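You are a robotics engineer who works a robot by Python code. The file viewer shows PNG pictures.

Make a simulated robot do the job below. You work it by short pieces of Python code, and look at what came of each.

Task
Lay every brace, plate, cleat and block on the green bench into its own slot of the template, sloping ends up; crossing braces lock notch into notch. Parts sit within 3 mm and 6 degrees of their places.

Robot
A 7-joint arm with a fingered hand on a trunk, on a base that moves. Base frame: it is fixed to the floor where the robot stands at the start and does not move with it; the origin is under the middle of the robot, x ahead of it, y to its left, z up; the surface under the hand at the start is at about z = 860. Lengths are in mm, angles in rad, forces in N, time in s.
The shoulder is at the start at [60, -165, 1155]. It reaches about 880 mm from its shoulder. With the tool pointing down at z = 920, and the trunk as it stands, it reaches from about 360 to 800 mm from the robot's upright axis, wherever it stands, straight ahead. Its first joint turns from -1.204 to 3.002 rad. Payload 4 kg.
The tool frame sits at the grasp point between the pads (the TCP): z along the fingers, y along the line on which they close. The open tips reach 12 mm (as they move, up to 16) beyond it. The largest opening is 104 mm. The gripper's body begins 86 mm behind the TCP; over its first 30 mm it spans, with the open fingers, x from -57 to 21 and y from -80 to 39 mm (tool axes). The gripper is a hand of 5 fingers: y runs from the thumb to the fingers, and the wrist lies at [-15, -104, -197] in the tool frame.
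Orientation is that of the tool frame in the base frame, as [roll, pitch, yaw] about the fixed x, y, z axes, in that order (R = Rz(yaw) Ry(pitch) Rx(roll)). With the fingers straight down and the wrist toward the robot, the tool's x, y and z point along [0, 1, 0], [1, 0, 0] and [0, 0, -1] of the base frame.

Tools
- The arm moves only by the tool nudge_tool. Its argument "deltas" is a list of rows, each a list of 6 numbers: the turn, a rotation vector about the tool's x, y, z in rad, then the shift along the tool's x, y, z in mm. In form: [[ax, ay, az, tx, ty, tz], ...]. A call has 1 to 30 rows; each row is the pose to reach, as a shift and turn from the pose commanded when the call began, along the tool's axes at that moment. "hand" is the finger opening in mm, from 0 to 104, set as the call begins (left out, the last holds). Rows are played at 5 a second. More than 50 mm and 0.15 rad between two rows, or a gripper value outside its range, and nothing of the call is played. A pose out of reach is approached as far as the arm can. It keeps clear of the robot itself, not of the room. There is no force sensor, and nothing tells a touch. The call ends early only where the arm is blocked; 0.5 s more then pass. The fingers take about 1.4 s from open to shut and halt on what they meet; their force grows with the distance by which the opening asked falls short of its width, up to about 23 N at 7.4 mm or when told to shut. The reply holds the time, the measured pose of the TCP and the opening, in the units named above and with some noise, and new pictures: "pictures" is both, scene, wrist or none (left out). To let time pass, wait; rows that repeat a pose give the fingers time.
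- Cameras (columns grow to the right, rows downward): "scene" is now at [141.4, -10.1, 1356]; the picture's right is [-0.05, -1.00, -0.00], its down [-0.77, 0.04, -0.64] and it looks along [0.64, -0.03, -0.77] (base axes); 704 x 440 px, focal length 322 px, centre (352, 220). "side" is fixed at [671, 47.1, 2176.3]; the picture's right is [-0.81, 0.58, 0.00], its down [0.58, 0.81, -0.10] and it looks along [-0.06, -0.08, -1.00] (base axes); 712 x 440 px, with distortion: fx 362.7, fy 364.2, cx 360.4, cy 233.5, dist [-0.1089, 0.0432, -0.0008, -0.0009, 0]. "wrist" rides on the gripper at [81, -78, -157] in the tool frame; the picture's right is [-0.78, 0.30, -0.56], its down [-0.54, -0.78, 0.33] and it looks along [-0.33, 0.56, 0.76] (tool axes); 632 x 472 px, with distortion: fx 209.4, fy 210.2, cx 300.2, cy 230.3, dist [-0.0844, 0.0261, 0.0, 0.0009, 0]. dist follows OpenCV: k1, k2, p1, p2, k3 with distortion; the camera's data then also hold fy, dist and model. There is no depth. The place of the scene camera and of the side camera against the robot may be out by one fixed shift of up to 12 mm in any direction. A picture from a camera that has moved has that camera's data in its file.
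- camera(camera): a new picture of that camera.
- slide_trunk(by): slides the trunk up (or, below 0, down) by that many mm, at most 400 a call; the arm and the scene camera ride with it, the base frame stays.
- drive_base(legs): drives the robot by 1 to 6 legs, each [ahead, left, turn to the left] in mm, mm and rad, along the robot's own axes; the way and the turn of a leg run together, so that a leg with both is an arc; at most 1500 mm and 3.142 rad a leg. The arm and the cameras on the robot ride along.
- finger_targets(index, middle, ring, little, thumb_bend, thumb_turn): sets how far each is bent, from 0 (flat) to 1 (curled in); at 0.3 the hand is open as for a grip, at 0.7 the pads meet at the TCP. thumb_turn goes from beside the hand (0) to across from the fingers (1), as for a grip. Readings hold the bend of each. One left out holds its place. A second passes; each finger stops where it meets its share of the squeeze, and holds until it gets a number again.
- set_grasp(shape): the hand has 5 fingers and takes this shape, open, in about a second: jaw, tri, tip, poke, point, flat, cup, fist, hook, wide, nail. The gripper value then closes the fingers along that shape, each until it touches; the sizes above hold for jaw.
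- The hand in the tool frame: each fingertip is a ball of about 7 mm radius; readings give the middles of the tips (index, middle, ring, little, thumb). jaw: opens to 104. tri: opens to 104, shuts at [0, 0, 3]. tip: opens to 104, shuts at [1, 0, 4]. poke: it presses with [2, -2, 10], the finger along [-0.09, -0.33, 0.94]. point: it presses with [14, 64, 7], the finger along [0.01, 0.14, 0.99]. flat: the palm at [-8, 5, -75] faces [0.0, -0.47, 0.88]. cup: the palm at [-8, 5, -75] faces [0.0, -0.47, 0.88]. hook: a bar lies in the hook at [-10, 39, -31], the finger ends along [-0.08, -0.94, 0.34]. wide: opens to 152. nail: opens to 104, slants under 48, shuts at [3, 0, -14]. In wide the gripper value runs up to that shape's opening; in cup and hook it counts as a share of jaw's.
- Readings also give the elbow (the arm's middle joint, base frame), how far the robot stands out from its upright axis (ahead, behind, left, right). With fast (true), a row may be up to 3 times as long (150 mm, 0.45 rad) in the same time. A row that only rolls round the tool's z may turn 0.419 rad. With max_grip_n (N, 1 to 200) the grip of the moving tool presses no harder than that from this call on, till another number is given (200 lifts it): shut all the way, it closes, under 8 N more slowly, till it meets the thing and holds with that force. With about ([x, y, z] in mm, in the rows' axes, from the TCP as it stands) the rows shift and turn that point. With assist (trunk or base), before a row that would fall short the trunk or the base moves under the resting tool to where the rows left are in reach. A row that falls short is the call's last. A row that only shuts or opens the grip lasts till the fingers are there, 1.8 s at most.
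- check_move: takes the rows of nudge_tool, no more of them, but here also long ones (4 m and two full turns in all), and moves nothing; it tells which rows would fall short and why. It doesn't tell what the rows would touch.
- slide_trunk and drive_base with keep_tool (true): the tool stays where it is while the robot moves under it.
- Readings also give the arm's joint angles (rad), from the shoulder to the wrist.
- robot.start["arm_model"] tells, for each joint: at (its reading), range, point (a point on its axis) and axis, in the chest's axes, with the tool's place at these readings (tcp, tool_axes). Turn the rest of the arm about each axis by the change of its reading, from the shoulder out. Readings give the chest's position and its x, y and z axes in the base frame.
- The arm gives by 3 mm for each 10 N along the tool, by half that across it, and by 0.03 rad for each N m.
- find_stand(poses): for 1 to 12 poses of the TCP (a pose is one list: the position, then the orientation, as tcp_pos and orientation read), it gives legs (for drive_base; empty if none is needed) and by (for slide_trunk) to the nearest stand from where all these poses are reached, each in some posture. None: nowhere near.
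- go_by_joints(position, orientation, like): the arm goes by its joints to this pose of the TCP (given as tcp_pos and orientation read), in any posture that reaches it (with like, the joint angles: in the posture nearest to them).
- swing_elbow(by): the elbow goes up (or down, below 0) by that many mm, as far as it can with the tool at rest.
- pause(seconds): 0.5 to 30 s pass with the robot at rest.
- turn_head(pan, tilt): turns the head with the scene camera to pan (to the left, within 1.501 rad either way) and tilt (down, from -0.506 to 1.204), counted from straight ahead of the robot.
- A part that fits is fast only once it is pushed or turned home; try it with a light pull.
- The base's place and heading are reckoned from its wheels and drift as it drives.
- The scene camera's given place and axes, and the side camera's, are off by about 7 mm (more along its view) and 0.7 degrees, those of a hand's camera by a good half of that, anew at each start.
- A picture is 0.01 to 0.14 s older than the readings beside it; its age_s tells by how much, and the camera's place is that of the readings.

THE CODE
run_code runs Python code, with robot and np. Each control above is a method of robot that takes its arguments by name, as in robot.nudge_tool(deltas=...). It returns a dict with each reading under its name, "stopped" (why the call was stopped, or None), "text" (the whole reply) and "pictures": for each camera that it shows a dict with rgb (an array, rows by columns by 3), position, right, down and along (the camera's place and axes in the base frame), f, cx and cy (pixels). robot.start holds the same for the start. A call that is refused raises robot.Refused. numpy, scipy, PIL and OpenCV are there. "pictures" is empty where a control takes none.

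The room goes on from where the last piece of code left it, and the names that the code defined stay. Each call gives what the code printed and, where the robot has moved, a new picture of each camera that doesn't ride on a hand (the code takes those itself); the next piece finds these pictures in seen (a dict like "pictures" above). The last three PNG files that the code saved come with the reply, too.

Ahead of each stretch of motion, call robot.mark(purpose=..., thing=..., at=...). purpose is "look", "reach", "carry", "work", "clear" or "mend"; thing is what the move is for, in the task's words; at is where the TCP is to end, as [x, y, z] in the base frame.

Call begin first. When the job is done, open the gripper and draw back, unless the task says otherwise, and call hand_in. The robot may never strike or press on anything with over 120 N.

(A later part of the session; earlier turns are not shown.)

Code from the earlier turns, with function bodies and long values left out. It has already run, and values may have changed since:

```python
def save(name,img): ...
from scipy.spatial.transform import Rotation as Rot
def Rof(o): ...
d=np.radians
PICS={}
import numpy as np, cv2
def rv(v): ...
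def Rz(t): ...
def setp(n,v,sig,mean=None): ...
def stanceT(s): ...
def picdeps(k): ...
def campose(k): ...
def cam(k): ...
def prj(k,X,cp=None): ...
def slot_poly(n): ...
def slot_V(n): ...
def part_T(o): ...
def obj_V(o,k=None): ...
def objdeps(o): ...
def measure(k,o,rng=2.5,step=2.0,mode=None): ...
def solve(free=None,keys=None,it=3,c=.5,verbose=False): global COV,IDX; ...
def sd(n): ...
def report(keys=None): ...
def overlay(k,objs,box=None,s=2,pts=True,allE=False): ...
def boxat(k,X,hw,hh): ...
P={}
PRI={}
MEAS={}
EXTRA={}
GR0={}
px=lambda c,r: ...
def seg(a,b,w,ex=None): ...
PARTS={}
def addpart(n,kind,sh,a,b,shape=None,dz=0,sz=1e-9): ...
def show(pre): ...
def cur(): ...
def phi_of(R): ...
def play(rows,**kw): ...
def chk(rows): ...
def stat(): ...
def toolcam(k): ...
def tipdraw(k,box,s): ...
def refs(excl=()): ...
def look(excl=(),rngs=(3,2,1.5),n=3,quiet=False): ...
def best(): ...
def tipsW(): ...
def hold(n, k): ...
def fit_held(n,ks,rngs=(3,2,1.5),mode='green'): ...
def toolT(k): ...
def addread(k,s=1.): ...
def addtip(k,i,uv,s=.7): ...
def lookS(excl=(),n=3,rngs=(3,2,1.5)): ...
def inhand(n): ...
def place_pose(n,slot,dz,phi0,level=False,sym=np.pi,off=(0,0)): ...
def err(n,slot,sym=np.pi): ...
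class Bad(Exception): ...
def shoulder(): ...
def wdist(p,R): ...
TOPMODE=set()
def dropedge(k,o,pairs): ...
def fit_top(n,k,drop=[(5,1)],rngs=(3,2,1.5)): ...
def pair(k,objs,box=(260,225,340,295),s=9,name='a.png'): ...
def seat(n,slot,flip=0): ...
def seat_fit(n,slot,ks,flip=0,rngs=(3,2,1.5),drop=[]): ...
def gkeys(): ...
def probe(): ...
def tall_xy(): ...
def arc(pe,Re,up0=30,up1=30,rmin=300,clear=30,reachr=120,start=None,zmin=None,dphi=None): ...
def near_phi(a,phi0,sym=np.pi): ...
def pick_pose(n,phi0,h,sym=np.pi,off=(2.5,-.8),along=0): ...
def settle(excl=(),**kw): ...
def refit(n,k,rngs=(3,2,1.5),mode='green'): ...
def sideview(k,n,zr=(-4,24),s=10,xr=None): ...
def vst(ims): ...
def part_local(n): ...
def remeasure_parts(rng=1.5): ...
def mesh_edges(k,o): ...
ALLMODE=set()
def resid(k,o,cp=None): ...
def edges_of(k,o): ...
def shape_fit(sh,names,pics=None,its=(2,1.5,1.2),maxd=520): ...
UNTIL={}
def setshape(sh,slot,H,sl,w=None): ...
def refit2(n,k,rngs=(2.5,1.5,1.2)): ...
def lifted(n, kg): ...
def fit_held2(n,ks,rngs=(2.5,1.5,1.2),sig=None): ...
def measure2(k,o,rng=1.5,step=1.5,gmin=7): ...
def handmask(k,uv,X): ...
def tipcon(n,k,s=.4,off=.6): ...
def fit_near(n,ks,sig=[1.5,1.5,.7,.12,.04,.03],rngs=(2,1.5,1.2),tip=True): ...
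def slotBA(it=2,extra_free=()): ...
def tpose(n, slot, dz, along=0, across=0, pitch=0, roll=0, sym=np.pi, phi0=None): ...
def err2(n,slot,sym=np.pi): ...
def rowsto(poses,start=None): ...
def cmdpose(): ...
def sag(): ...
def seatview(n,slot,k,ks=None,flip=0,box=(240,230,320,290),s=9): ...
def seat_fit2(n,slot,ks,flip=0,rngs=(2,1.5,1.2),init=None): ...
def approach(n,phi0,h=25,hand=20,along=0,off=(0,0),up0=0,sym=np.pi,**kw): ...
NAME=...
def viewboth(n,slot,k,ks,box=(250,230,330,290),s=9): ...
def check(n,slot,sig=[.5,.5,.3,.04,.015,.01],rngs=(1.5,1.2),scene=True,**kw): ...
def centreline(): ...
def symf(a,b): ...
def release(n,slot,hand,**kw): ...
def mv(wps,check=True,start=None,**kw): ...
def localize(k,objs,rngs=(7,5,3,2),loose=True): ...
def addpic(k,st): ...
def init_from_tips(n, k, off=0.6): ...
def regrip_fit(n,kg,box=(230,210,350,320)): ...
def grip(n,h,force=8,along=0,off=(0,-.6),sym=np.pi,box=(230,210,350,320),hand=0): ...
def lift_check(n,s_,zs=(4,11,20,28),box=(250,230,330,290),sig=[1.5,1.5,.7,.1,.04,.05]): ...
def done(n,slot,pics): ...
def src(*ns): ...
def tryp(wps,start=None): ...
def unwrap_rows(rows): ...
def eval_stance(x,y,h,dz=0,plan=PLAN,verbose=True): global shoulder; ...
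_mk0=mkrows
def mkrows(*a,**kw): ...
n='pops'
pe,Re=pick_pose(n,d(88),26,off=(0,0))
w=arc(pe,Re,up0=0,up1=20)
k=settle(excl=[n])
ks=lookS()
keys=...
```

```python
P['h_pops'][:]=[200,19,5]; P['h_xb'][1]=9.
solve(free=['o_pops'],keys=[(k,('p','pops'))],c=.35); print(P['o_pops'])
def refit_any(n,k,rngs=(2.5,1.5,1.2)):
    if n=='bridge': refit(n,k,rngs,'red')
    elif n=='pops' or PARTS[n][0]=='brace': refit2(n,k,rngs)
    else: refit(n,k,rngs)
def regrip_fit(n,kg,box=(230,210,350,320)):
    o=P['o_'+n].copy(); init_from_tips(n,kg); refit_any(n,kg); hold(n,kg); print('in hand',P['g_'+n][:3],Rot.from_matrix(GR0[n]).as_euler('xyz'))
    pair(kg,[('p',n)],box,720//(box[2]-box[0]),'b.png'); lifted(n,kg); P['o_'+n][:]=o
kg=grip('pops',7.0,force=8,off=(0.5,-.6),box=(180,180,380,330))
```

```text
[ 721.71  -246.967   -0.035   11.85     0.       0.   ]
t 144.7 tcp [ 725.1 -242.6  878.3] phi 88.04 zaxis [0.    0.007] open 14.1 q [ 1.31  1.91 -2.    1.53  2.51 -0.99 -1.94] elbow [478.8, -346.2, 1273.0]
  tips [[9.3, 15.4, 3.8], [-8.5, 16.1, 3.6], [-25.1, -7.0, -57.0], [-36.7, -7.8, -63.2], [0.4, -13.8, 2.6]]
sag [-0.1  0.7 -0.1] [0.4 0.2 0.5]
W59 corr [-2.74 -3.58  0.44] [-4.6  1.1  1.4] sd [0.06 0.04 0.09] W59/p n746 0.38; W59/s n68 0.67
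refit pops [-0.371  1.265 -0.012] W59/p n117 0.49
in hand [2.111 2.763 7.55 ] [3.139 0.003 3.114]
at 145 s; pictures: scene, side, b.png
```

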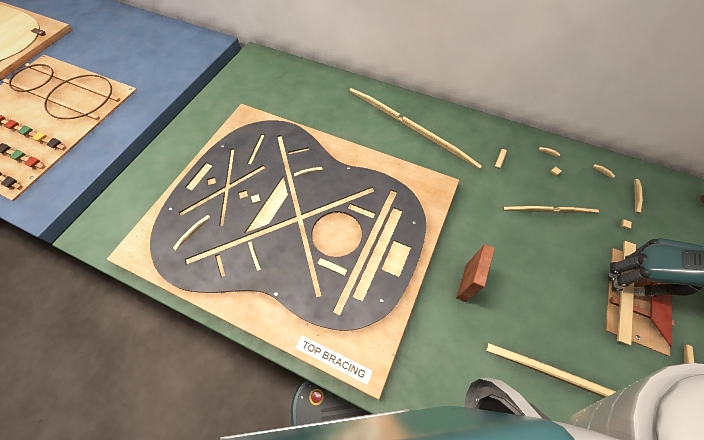

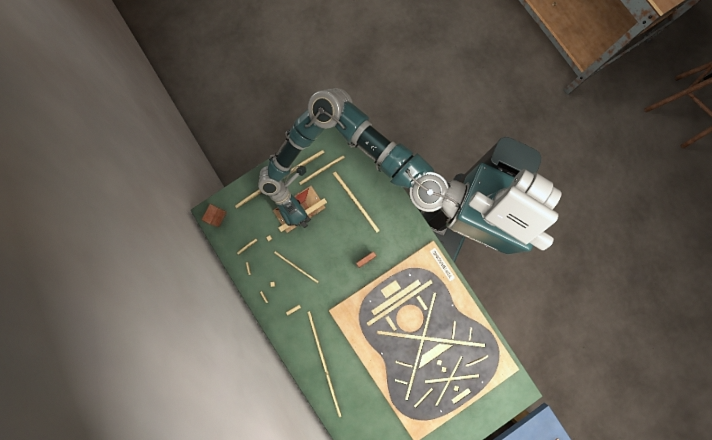

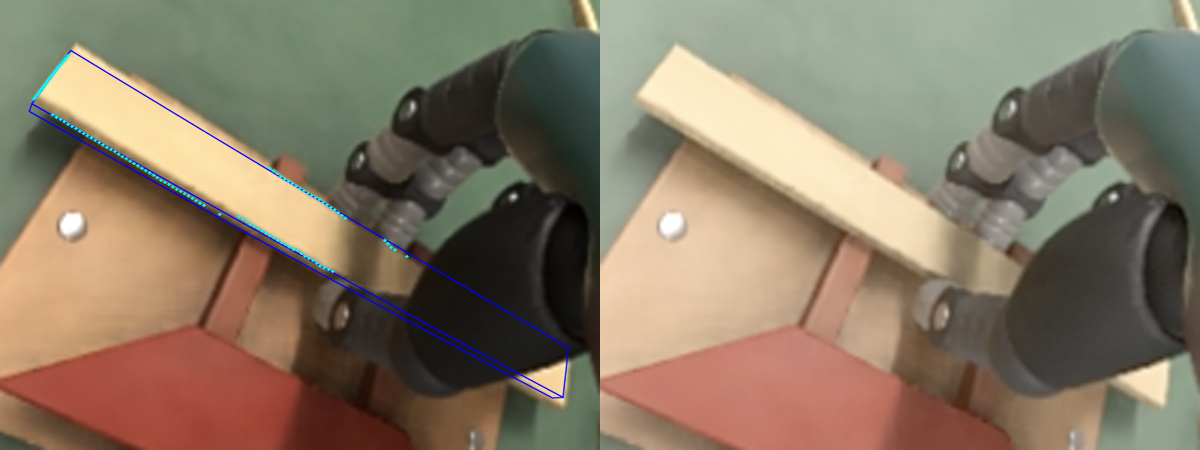

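```python
n='pops'; o=P['o_pops'].copy()
init_from_tips(n,kg); P['o_pops'][2]-=.025; PRI['o_pops'][0][:]=P['o_pops']
refit2(n,kg,(3,2,1.5,1.2)); hold(n,kg); print(P['g_pops'],Rot.from_matrix(GR0[n]).as_euler('xyz'))
ks=lookS()
box=(180,180,380,330); pair(kg,[('p',n)],box,4,'a.png'); pair(ks,[('p',n)],(590,220,690,360),6,'b.png'); lifted(n,kg); P['o_pops'][:]=o
```

```text
refit pops [-0.374  1.417  0.014] W59/p n119 0.46
[2.118 2.914 7.583 0.    0.    0.   ] [3.139 0.003 3.113]
at 145 s; pictures: a.png, b.png
```

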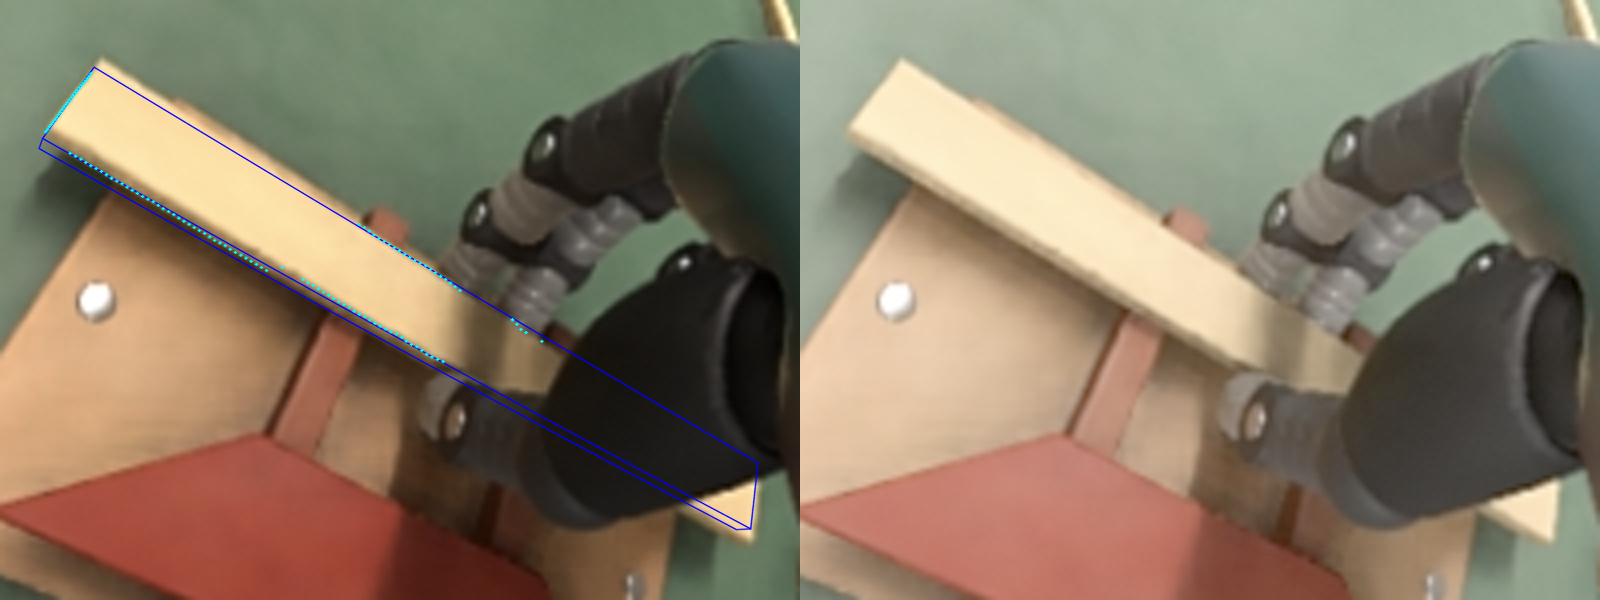

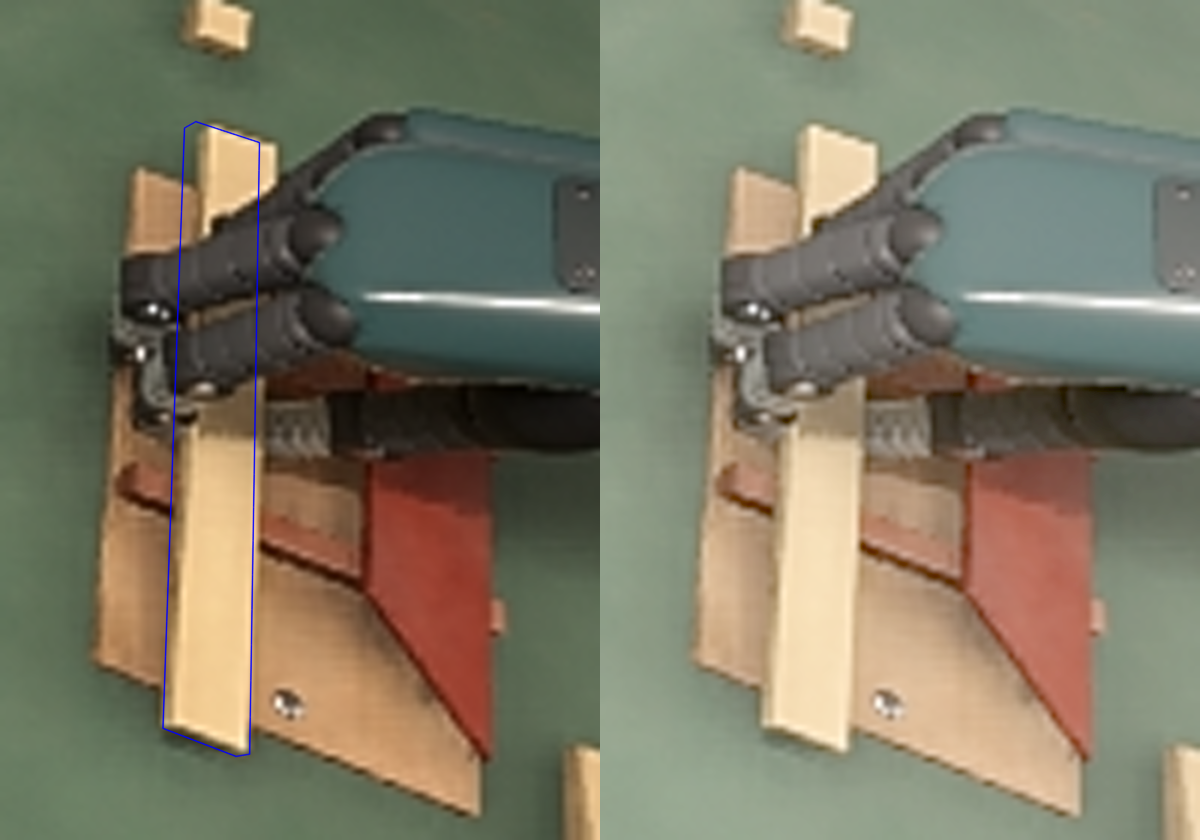

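```python
def score(k,O,rng=1.0):
    MEAS.pop((k,O),None); measure2(k,O,rng,1.5)
    if (k,O) not in MEAS or MEAS[(k,O)] is None or len(MEAS[(k,O)])==0: return 0
    r=resid(k,O); return np.exp(-(r/.45)**2/2).sum()
def search_o(n,k,das=np.arange(-.08,.081,.008),dys=np.arange(-3,3.1,.75)):
    o=P['o_'+n].copy(); nv=np.array([-np.sin(o[2]),np.cos(o[2])]); res=[]
    for da in das:
        for dy in dys:
            P['o_'+n][:]=o; P['o_'+n][2]+=da; P['o_'+n][:2]+=dy*nv; res.append((score(k,('p',n)),da,dy))
    res.sort(reverse=True); print(np.round(res[:4],3)); _,da,dy=res[0]
    P['o_'+n][:]=o; P['o_'+n][2]+=da; P['o_'+n][:2]+=dy*nv; PRI['o_'+n][0][:]=P['o_'+n]
import time; t0=time.time()
o=P['o_pops'].copy(); init_from_tips(n,kg); search_o(n,kg); print(time.time()-t0)
refit2(n,kg,(1.2,1.,1.)); hold(n,kg); print(P['g_pops'],Rot.from_matrix(GR0[n]).as_euler('xyz'))
pair(kg,[('p',n)],box,4,'a.png'); pair(ks,[('p',n)],(590,220,690,360),6,'b.png'); lifted(n,kg); P['o_pops'][:]=o
```

```text
[[100.239  -0.048   0.75 ]
 [ 97.674  -0.04    1.5  ]
 [ 87.727  -0.032   1.5  ]
 [ 83.758  -0.056   0.75 ]]
3.28289794921875
refit pops [-0.327  0.53   0.005] W59/p n143 0.25
[2.071 2.778 7.75  0.    0.    0.   ] [ 3.139  0.003 -3.138]
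at 145 s; pictures: a.png, b.png
```

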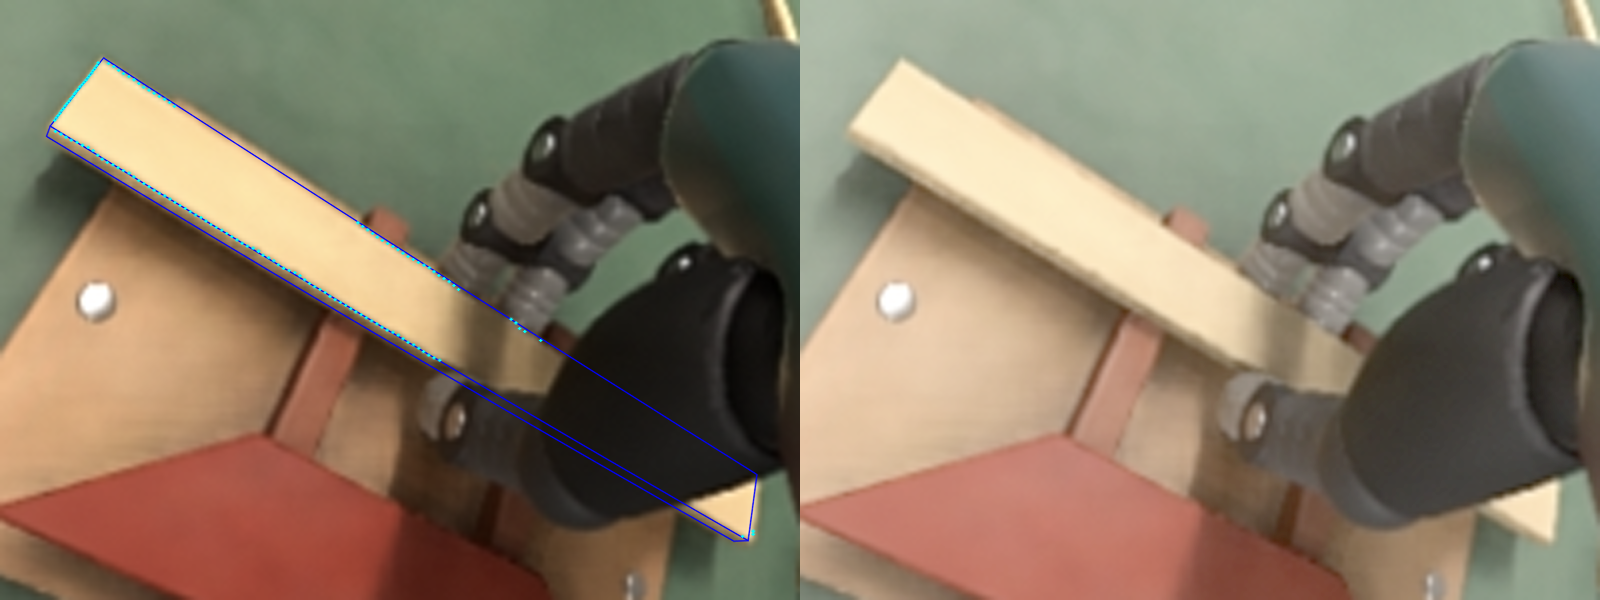

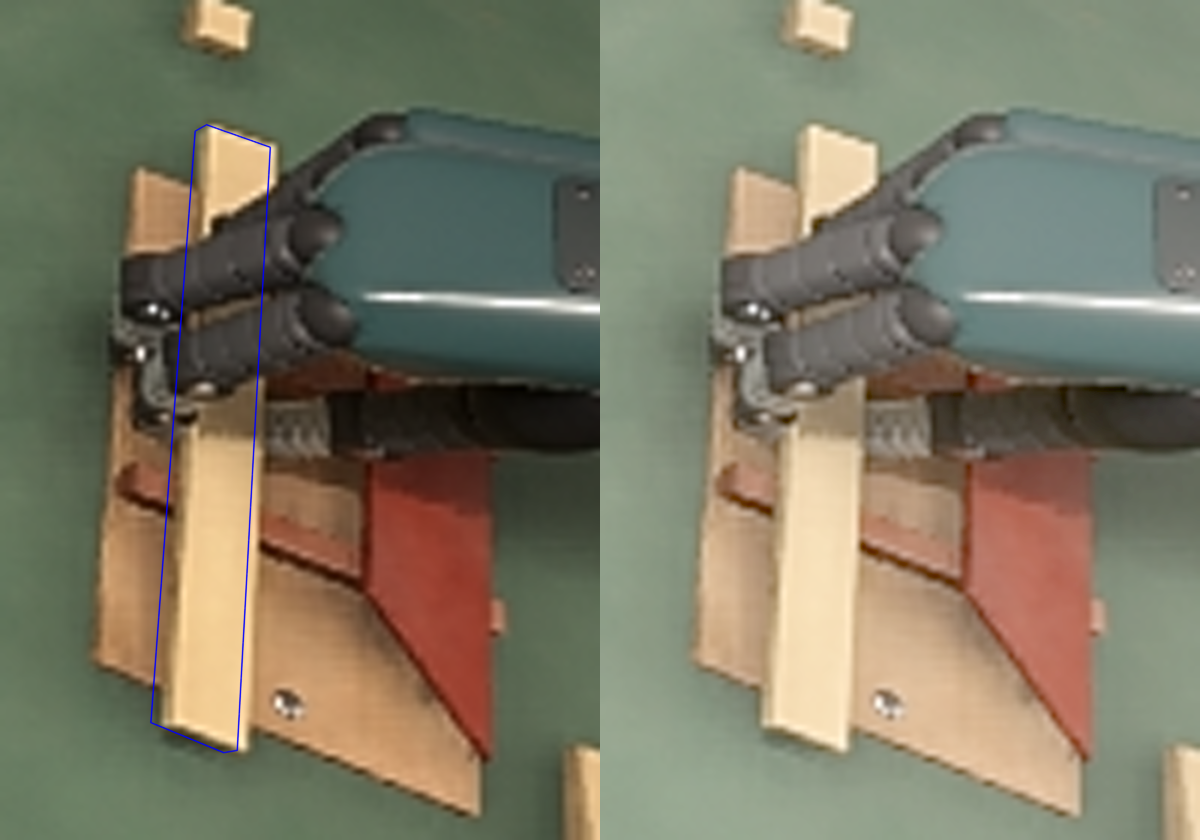

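```python
robot.mark(purpose='carry',thing=NAME[n],at=[617.5,194,898])
play([[0,0,0,0,0,-z] for z in (4,11,21,33)]); stat()
k=look(); ks=lookS()
def search_g(n,k,das=np.arange(-.03,.031,.01),dps=np.arange(-.09,.091,.015),dys=(-1,0,1)):
    g0=P['g_'+n].copy(); res=[]
    for da in das:
        for dp in dps:
            for dy in dys:
                P['g_'+n][:]=g0+[0,dy,0,0,dp,da]; res.append((sum(score(q,('g',n)) for q in k),da,dp,dy))
    res.sort(reverse=True); print(np.round(res[:4],3)); _,da,dp,dy=res[0]; P['g_'+n][:]=g0+[0,dy,0,0,dp,da]
P['g_pops'][1:3]=[1.8,6]
search_g(n,[k,ks])
tipcon(n,k); fit_held2(n,[k,ks],rngs=(1.5,1.2,1.),sig=[1.5,1.5,2,.1,.04,.05]); EXTRA.pop(('tipcon',n))
pair(k,[('g',n)],box,4,'a.png'); pair(ks,[('g',n)],(600,215,700,355),6,'b.png')
```

```text
t 146.0 tcp [ 725.2 -242.8  910.1] phi 88.04 zaxis [0.    0.005] open 14.9 q [ 1.28  1.97 -1.88  1.58  2.45 -1.05 -1.87] elbow [464.1, -347.7, 1283.5]
  tips [[9.3, 15.4, 3.8], [-8.8, 15.4, 4.4], [-24.6, -4.1, -64.7], [-36.4, -5.9, -70.7], [0.4, -13.8, 2.6]]
W60 corr [-2.37 -3.02  1.56] [-4.3  1.3 -0.4] sd [0.09 0.05 0.1 ] W60/p n728 0.32; W60/s n100 0.27
[[202.769   0.02    0.      0.   ]
 [188.478   0.01    0.      1.   ]
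 [185.845   0.      0.      1.   ]
 [184.258   0.01    0.      0.   ]]
in hand [1.97 2.06 6.28] rot [85.  1. 14.] sd [0.06 0.07 0.09] [6. 1. 1.] W60/g n235 0.13; S35/g n138 0.30
at 146 s; pictures: scene, side, a.png, b.png
```

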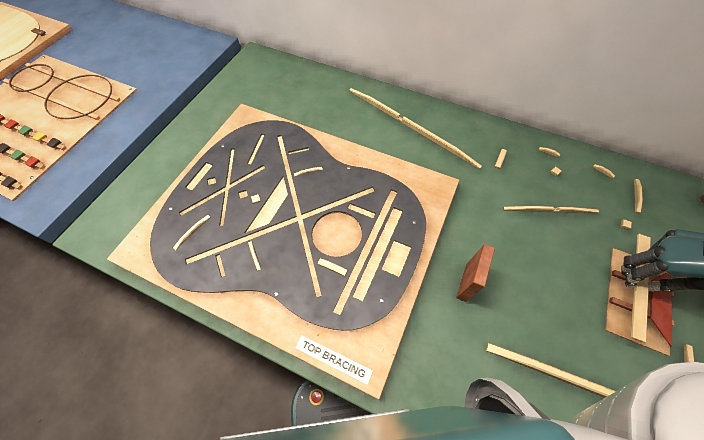

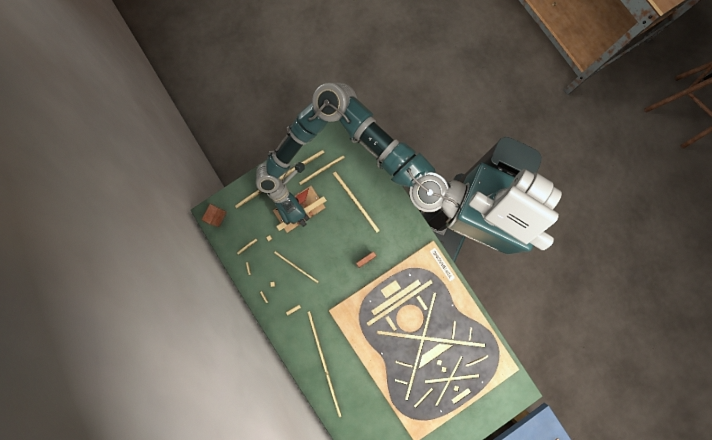

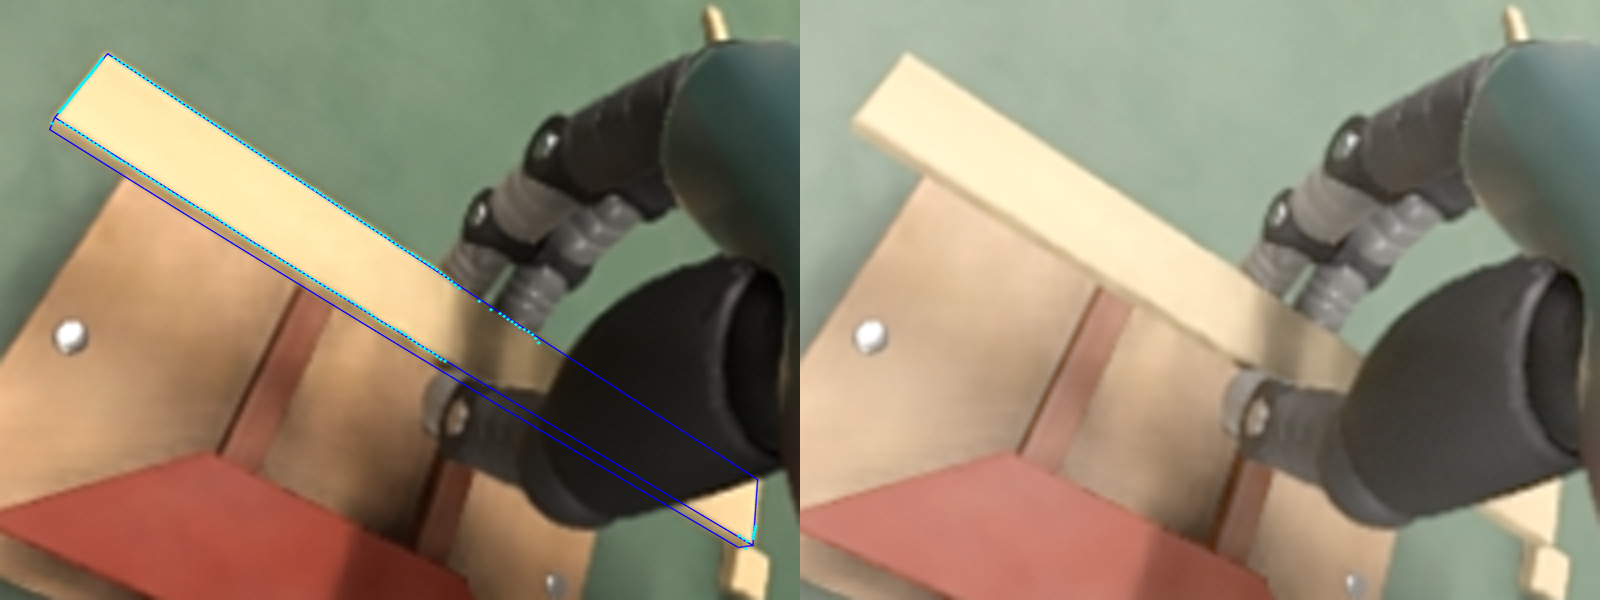

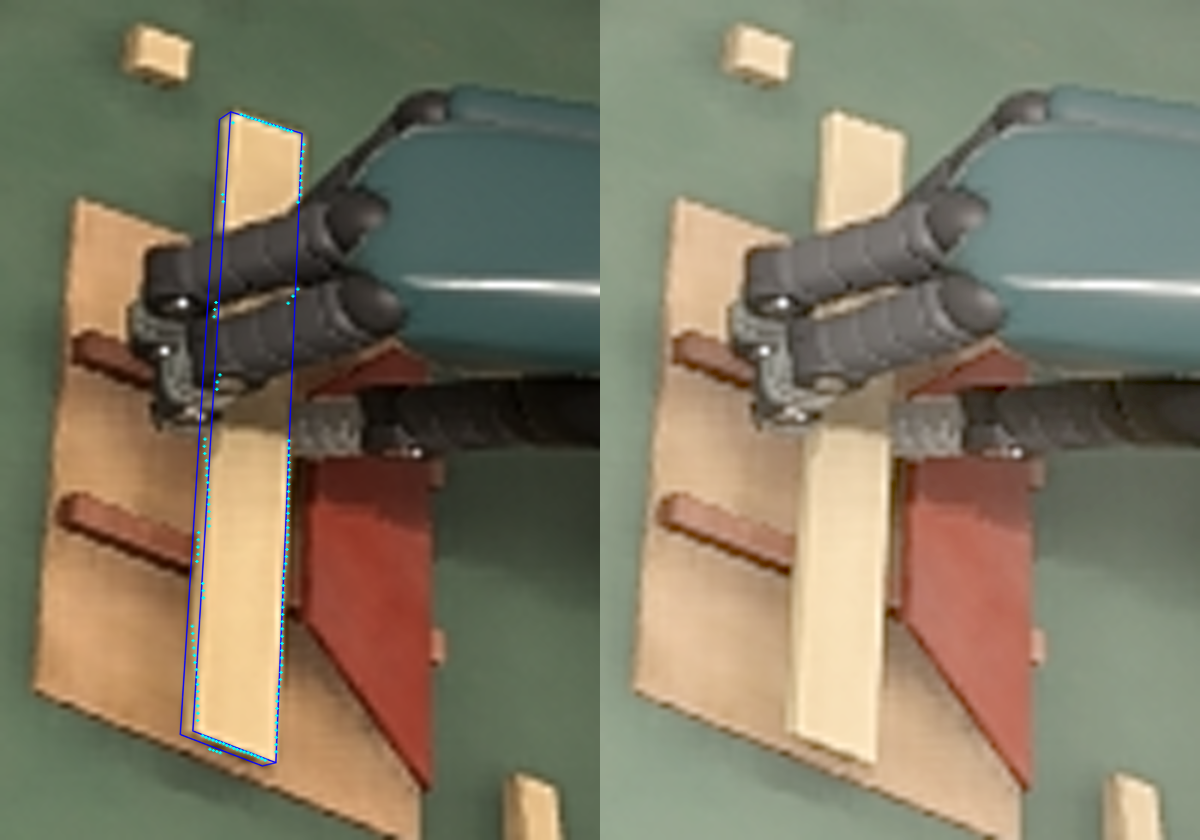

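```python
s_='pops'; PIT=.12; ROL=.06
pe,Re=tpose(n,s_,4+6+100*PIT,0,0,PIT,ROL,phi0=d(88)); w=arc(pe,Re,up0=0,up1=25); print(np.array([q[0] for q in w]).round(0),Re[:,2])
mv(w); stat()
def viewboth(n,slot,k,ks,box=(250,230,330,290),s=9):
    pair(k,[('g',n),('s',slot)],box,s); L=P['s_'+slot][3]; h=int(max(25,L*.3+8)); pair(ks,[('g',n),('s',slot)],boxat(ks,[*P['s_'+slot][:2],888],h,h),max(2,400//h),'c.png')
k,ks,e=check(n,s_,sig=[1.5,1.5,.7,.1,.04,.05],rngs=(2.,1.5,1.2),box=(180,180,380,330),s=4)
```

```text
[[ 726. -203.  929.]
 [ 726. -161.  946.]
 [ 723. -119.  963.]
 [ 717.  -78.  980.]
 [ 708.  -38.  988.]
 [ 697.   -0.  988.]
 [ 683.   37.  988.]
 [ 686.   70.  988.]
 [ 686.  106.  988.]
 [ 681.  143.  982.]
 [ 643.  171.  971.]
 [ 619.  192.  933.]
 [ 619.  192.  908.]] [ 0.121  0.02  -0.992]
t 150.3 tcp [623.9 194.9 907.5] phi 88.68 zaxis [0.124 0.024] open 13.9 q [ 0.96  1.19 -1.54  2.4   0.65 -0.78  0.38] elbow [657.2, -221.3, 1174.1]
  tips [[9.3, 15.4, 3.8], [-8.8, 15.4, 4.4], [-24.5, -4.9, -65.8], [-37.3, -5.3, -70.8], [0.4, -13.8, 2.6]]
W61 corr [-2.2  -2.91 -0.39] [-1.3 -0.2  2.3] sd [0.07 0.08 0.09] W61/p n113 0.41; W61/s n620 0.12
in hand [1.55 1.73 6.64] rot [41. -1.  2.] sd [0.11 0.15 0.24] [11.  4.  2.] W61/g n135 0.14; S36/g n40 0.14
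ERR along -3.55 across 0.24 (ends +-0.62/-1.10) h 21.08 (ends 8.45/33.71) yaw -8.6 pitch 126 roll 16
at 151 s; pictures: scene, side, a.png, c.png
```

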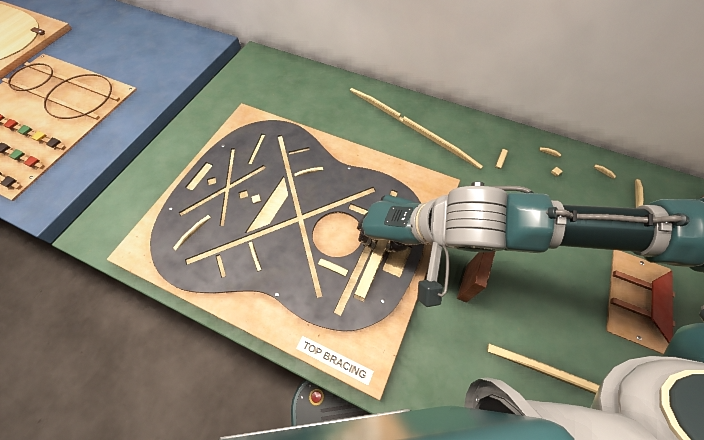

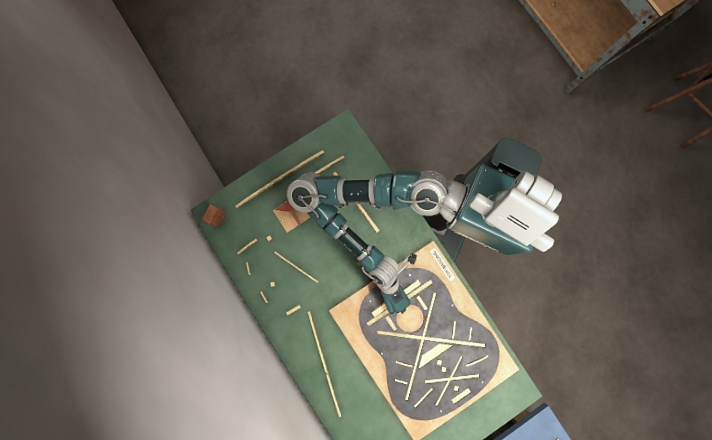

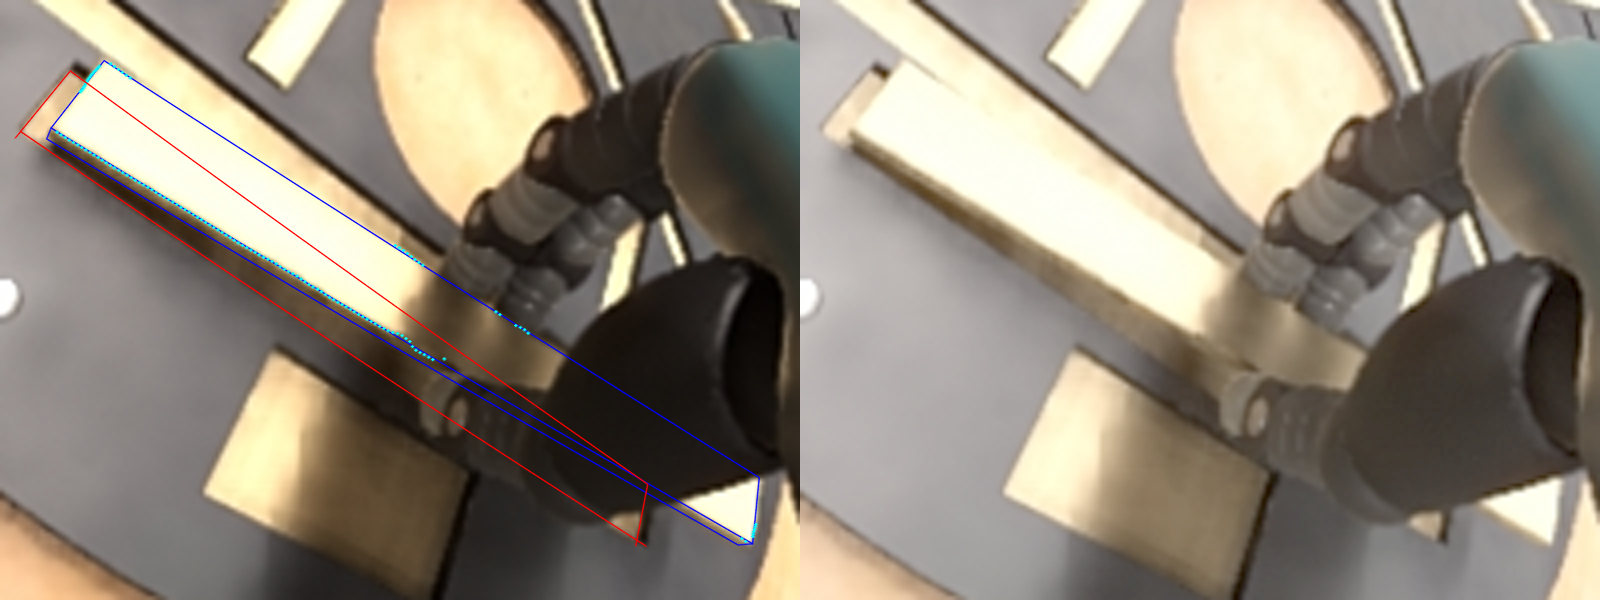

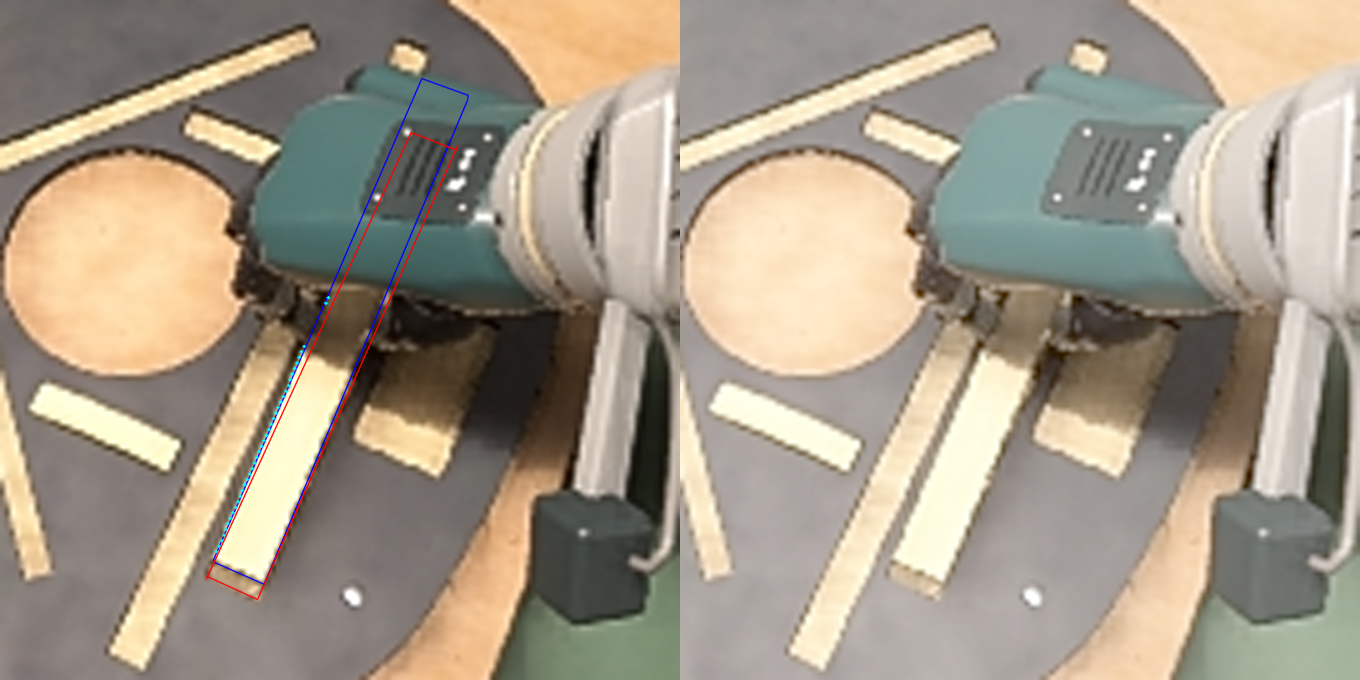

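```python
PIT=.10; ROL=.02
mv([tpose(n,s_,5.2+100*PIT,-.6,-.15,PIT,ROL)],vmax=4,wmax=.03); stat()
def fit_topg(n,ks,sig=[.5,.5,.3,.04,.015,.01],rngs=(1.5,1.2),mode='lum',tip=True):
    G=('g',n); PRI['g_'+n][0][:]=P['g_'+n]; PRI['g_'+n][1][:]=sig
    if tip: tipcon(n,[k for k in ks if k[0]=='W'][0])
    for rng in rngs:
        for k in ks: ALLMODE.discard((k,G)); TOPMODE.add((k,G)); measure(k,G,rng,1.2,mode)
        solve(free=['g_'+n],keys=[(k,G) for k in ks],c=.35)
    EXTRA.pop(('tipcon',n),None)
    Rg,tg=inhand(n); e=Rot.from_matrix(Rg@np.diag([1,-1,-1]) if Rg[0,0]>0 else Rg@np.diag([-1,1,-1])).as_rotvec()
    print('in hand',tg.round(2),'rot',(e*1000).round(0),'sd',sd('g_'+n)[:3].round(2),(sd('g_'+n)[3:]*1000).round(0),end=' '); report([(k,G) for k in ks])
k=settle(excl=[s_]); ks=lookS(excl=[s_],n=6); fit_topg(n,[k,ks]); e=err2(n,s_)
pair(k,[('g',n),('s',s_)],(180,185,250,240),11,'a.png'); pair(ks,[('g',n),('s',s_)],(345,245,395,305),12,'c.png'); pair(k,[('g',n),('s',s_)],(320,280,385,325),11,'b.png')
```

```text
t 151.9 tcp [620.8 194.4 901.6] phi 88.09 zaxis [0.101 0.017] open 13.9 q [ 0.95  1.18 -1.55  2.39  0.67 -0.77  0.38] elbow [659.9, -218.3, 1172.6]
  tips [[9.3, 15.4, 3.8], [-8.8, 15.4, 4.4], [-24.5, -4.9, -65.8], [-37.3, -5.3, -70.8], [0.4, -13.8, 2.6]]
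W62 corr [-2.01 -4.15  0.44] [-2.3 -1.5  1. ] sd [0.07 0.08 0.09] W62/p n113 0.41; W62/s n629 0.11
in hand [2.   1.61 6.27] rot [  3.  16. -13.] sd [0.12 0.11 0.16] [8. 2. 1.] W62/g n215 0.21; S37/g n98 0.32
ERR along -0.49 across -0.92 (ends +-2.49/-0.65) h 15.54 (ends 7.16/23.92) yaw -15.7 pitch 84 roll -16
at 152 s; pictures: scene, side, a.png, c.png, b.png
```

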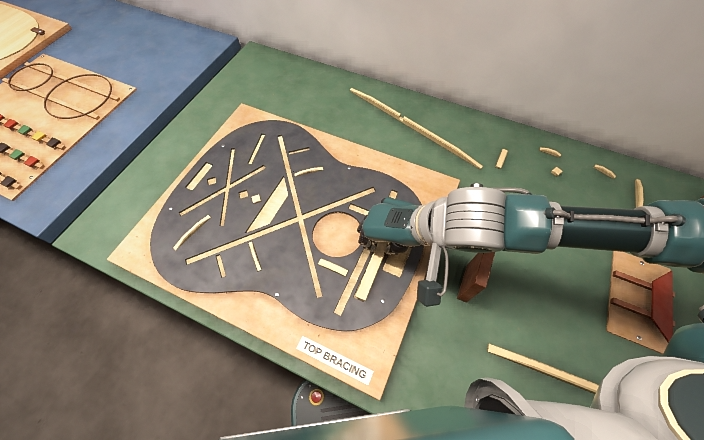

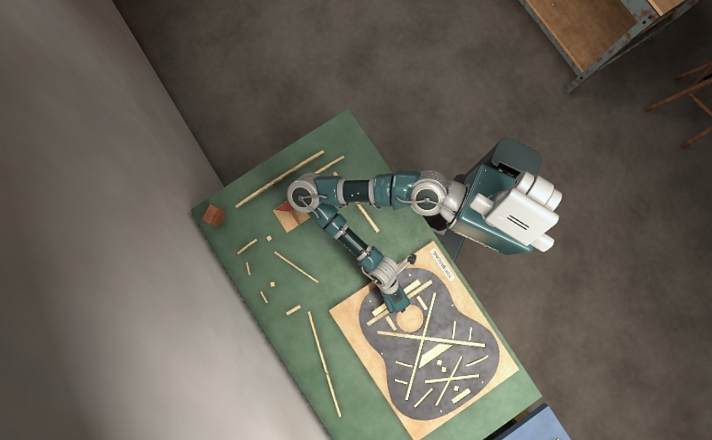

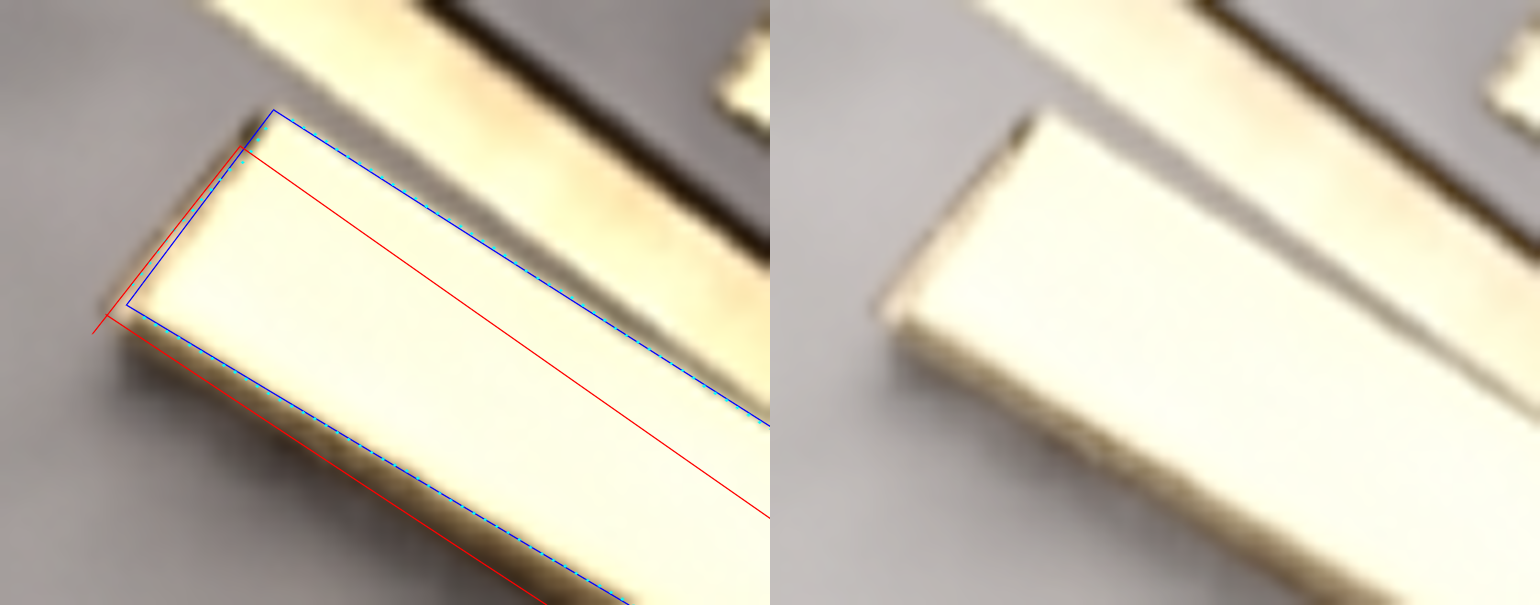

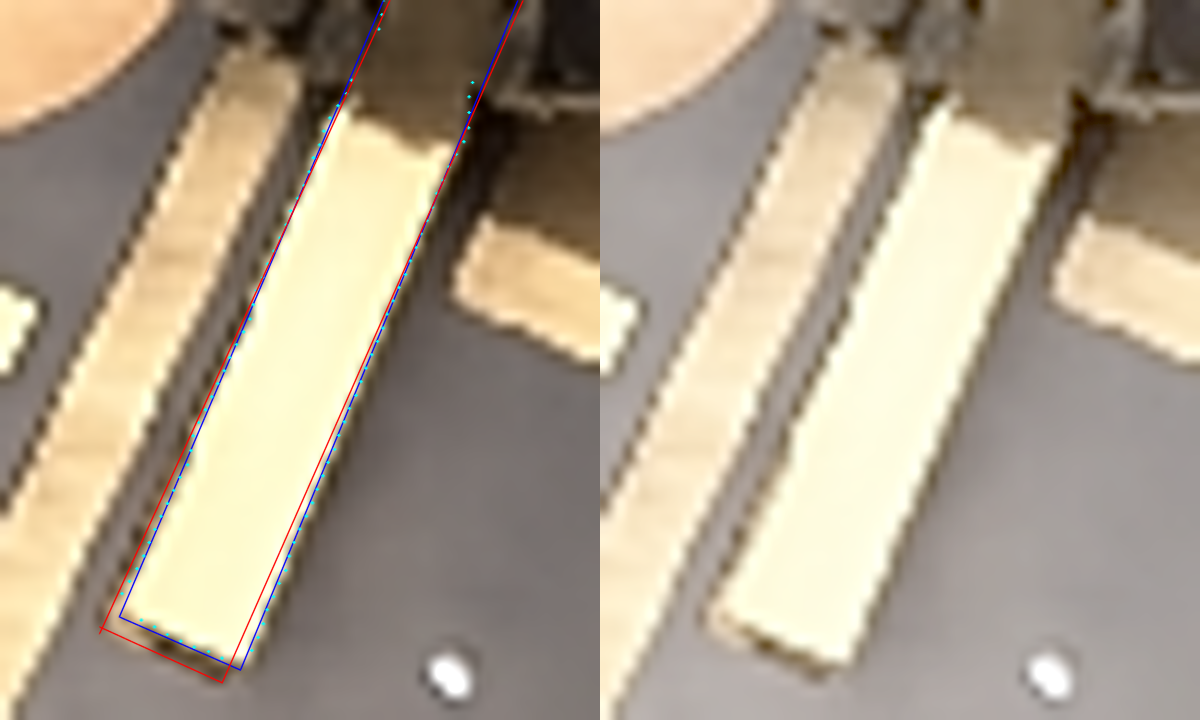

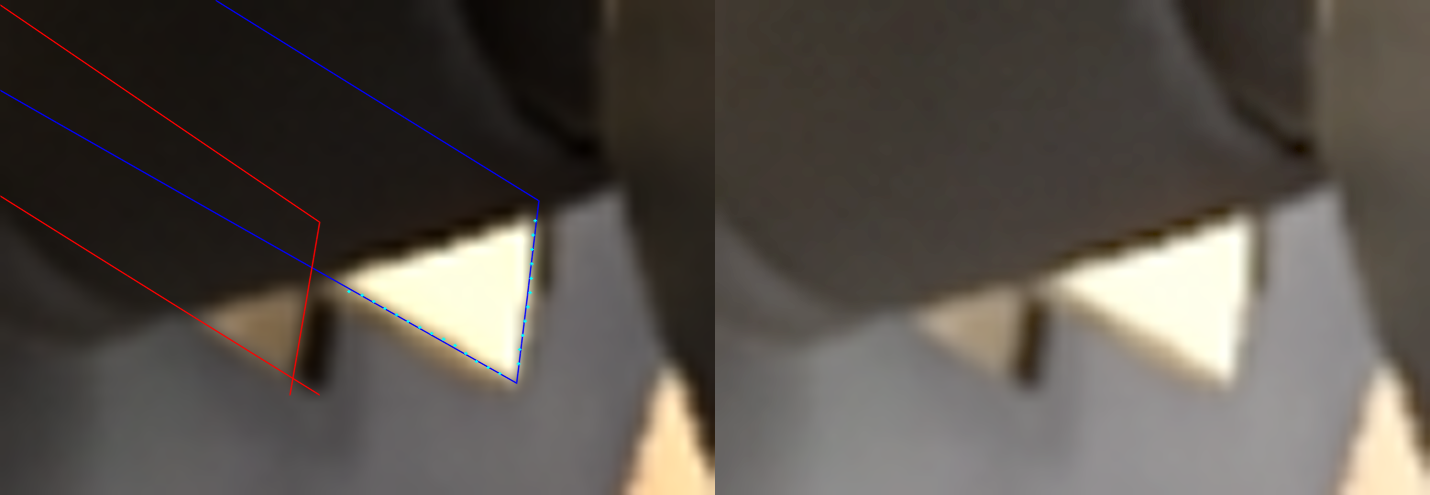

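```python
print(PICS[k]['rgb'][205,205].round(),PICS[k]['rgb'][207,194].round(),PICS[k]['rgb'][190,215].round(),PICS[k]['rgb'][200,185].round())
print(PICS[ks]['rgb'][285,365].round(),PICS[ks]['rgb'][295,354].round(),PICS[ks]['rgb'][270,355].round(),PICS[ks]['rgb'][290,380].round())
np.set_printoptions(linewidth=200)
print(PICS[k]['rgb'][198:212:2,188:204,2].round().astype(int))
print(PICS[ks]['rgb'][270:302:3,350:380,2].round().astype(int))
```

```text
[255. 255. 228.] [194. 172. 141.] [255. 251. 201.] [170. 163. 161.]
[255. 252. 208.] [197. 172. 140.] [248. 216. 167.] [132. 123. 119.]
[[160 160 162 161 160 159 158 156 155 154 155 145 118 101  88 179]
 [162 161 161 160 159 158 156 155 155 153 130  93 130 143 196 214]
 [161 160 160 160 158 157 157 154 140 106 128 155 199 215 219 223]
 [159 158 158 157 157 156 150 126 110 142 155 198 216 223 226 226]
 [157 157 156 155 152 133 108 155 169 175 212 221 225 227 227 227]
 [155 155 154 143 120 130 162 180 205 219 226 229 230 230 229 228]
 [153 149 132 123 142 152 186 216 226 232 235 234 234 233 231 231]]
[[113 110  97  81 178 167 157 162 165 170 185 184  83  96 104  47 220 211 206 207 210 211 210 207 204 202 210 128  42  69]
 [109  80 190 188 168 167 168 171 181 191 108  93 105  83  70 219 213 208 209 210 212 212 208 205 206 212 112  55  72  81]
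 [ 96 198 185 176 176 176 176 186 193  82 102 110  39 165 214 208 208 211 212 212 210 209 207 211 216  80  64  79  84  88]
 [172 164 168 172 177 186 204 190  88 101  92  56 199 205 205 207 210 212 211 209 209 209 215 202  58  70  84  92  98 101]
 [151 153 155 156 160 182 114  85  97  72  73 214 203 198 204 206 209 209 209 209 211 218 198  59  68  83  88  95 101 106]
 [166 172 178 191 187  90 104 105  56 121 207 202 200 204 206 208 209 208 210 212 219 138  42  74  85  93  99 103 108 111]
 [168 175 192 107  97 115  94 102 151 208 203 202 204 206 206 207 209 212 216 218  88  65  85  95 100 106 110 112 113 114]
 [187 208  88 112 117  74  98 202 208 200 203 206 207 207 207 210 213 217 222  72  70  90  96 104 109 112 115 117 117 118]
 [174 100 116 110  74 160 207 202 200 203 205 206 206 207 209 212 220 207  62  83  94  98 101 106 112 113 116 116 118 119]
 [105 122 122  99 137 144 106  74 158 212 214 212 210 212 214 219 196  80  85  96 101 104 108 110 116 117 118 120 121 124]
 [128 131 133 134 132 132 132 133 134 118  82  69  58  71  85 113  86 104 110 112 113 117 118 120 122 123 124 126 126 126]]
at 152 s; pictures: none, as the robot has not moved
```

```python
def fit_topg(n,ks,sig=[.5,.5,.3,.04,.015,.01],rngs=(1.5,1.2),mode='lum',tip=True,drop={},mean=None):
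    G=('g',n); PRI['g_'+n][0][:]=P['g_'+n] if mean is None else mean; PRI['g_'+n][1][:]=sig
    if tip: tipcon(n,[k for k in ks if k[0]=='W'][0])
    for rng in rngs:
        for k in ks:
            ALLMODE.discard((k,G)); TOPMODE.add((k,G)); measure(k,G,rng,1.2,mode)
            if k[0] in drop: dropedge(k,G,drop[k[0]])
        solve(free=['g_'+n],keys=[(k,G) for k in ks],c=.35)
    EXTRA.pop(('tipcon',n),None)
    Rg,tg=inhand(n); e=Rot.from_matrix(Rg@np.diag([1,-1,-1]) if Rg[0,0]>0 else Rg@np.diag([-1,1,-1])).as_rotvec()
    print('in hand',tg.round(2),'rot',(e*1000).round(0),'sd',sd('g_'+n)[:3].round(2),(sd('g_'+n)[3:]*1000).round(0),end=' '); report([(k,G) for k in ks])
fit_topg(n,[k,ks],drop={'W':[(7,4)]}); e=err2(n,s_)
mv([tpose(n,s_,5.0+100*PIT,-.6,0,PIT,0)],vmax=3,wmax=.02); stat()
k=settle(excl=[s_]); ks=lookS(excl=[s_],n=6); fit_topg(n,[k,ks],drop={'W':[(7,4)]}); e=err2(n,s_)
pair(k,[('g',n),('s',s_)],(180,185,250,240),11,'a.png'); pair(ks,[('g',n),('s',s_)],(345,245,395,305),12,'c.png')
```

```text
in hand [1.77 1.57 6.16] rot [  4.  19. -15.] sd [0.28 0.12 0.18] [8. 3. 1.] W62/g n199 0.16; S37/g n98 0.27
ERR along -0.70 across -0.97 (ends +-2.71/-0.78) h 15.68 (ends 7.61/23.74) yaw -17.4 pitch 80 roll -15
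t 153.3 tcp [619.2 195.4 901.7] phi 87.18 zaxis [0.113 0.005] open 13.9 q [ 0.94  1.17 -1.54  2.4   0.64 -0.81  0.42] elbow [661.4, -213.0, 1165.6]
  tips [[7.4, 14.7, 4.3], [-8.5, 15.4, 4.0], [-25.3, -4.3, -65.2], [-37.3, -5.3, -70.8], [-1.1, -13.9, 3.0]]
W63 corr [-3.02 -2.78  0.23] [-0.3  0.6  1.6] sd [0.07 0.08 0.09] W63/p n100 0.39; W63/s n625 0.14
in hand [1.67 1.58 6.31] rot [  5.  21. -19.] sd [0.29 0.12 0.18] [8. 3. 1.] W63/g n187 0.15; S38/g n103 0.28
ERR along -0.19 across 0.05 (ends +-0.51/-0.62) h 15.45 (ends 6.25/24.66) yaw -5.6 pitch 92 roll -2
at 154 s; pictures: scene, side, a.png, c.png
```

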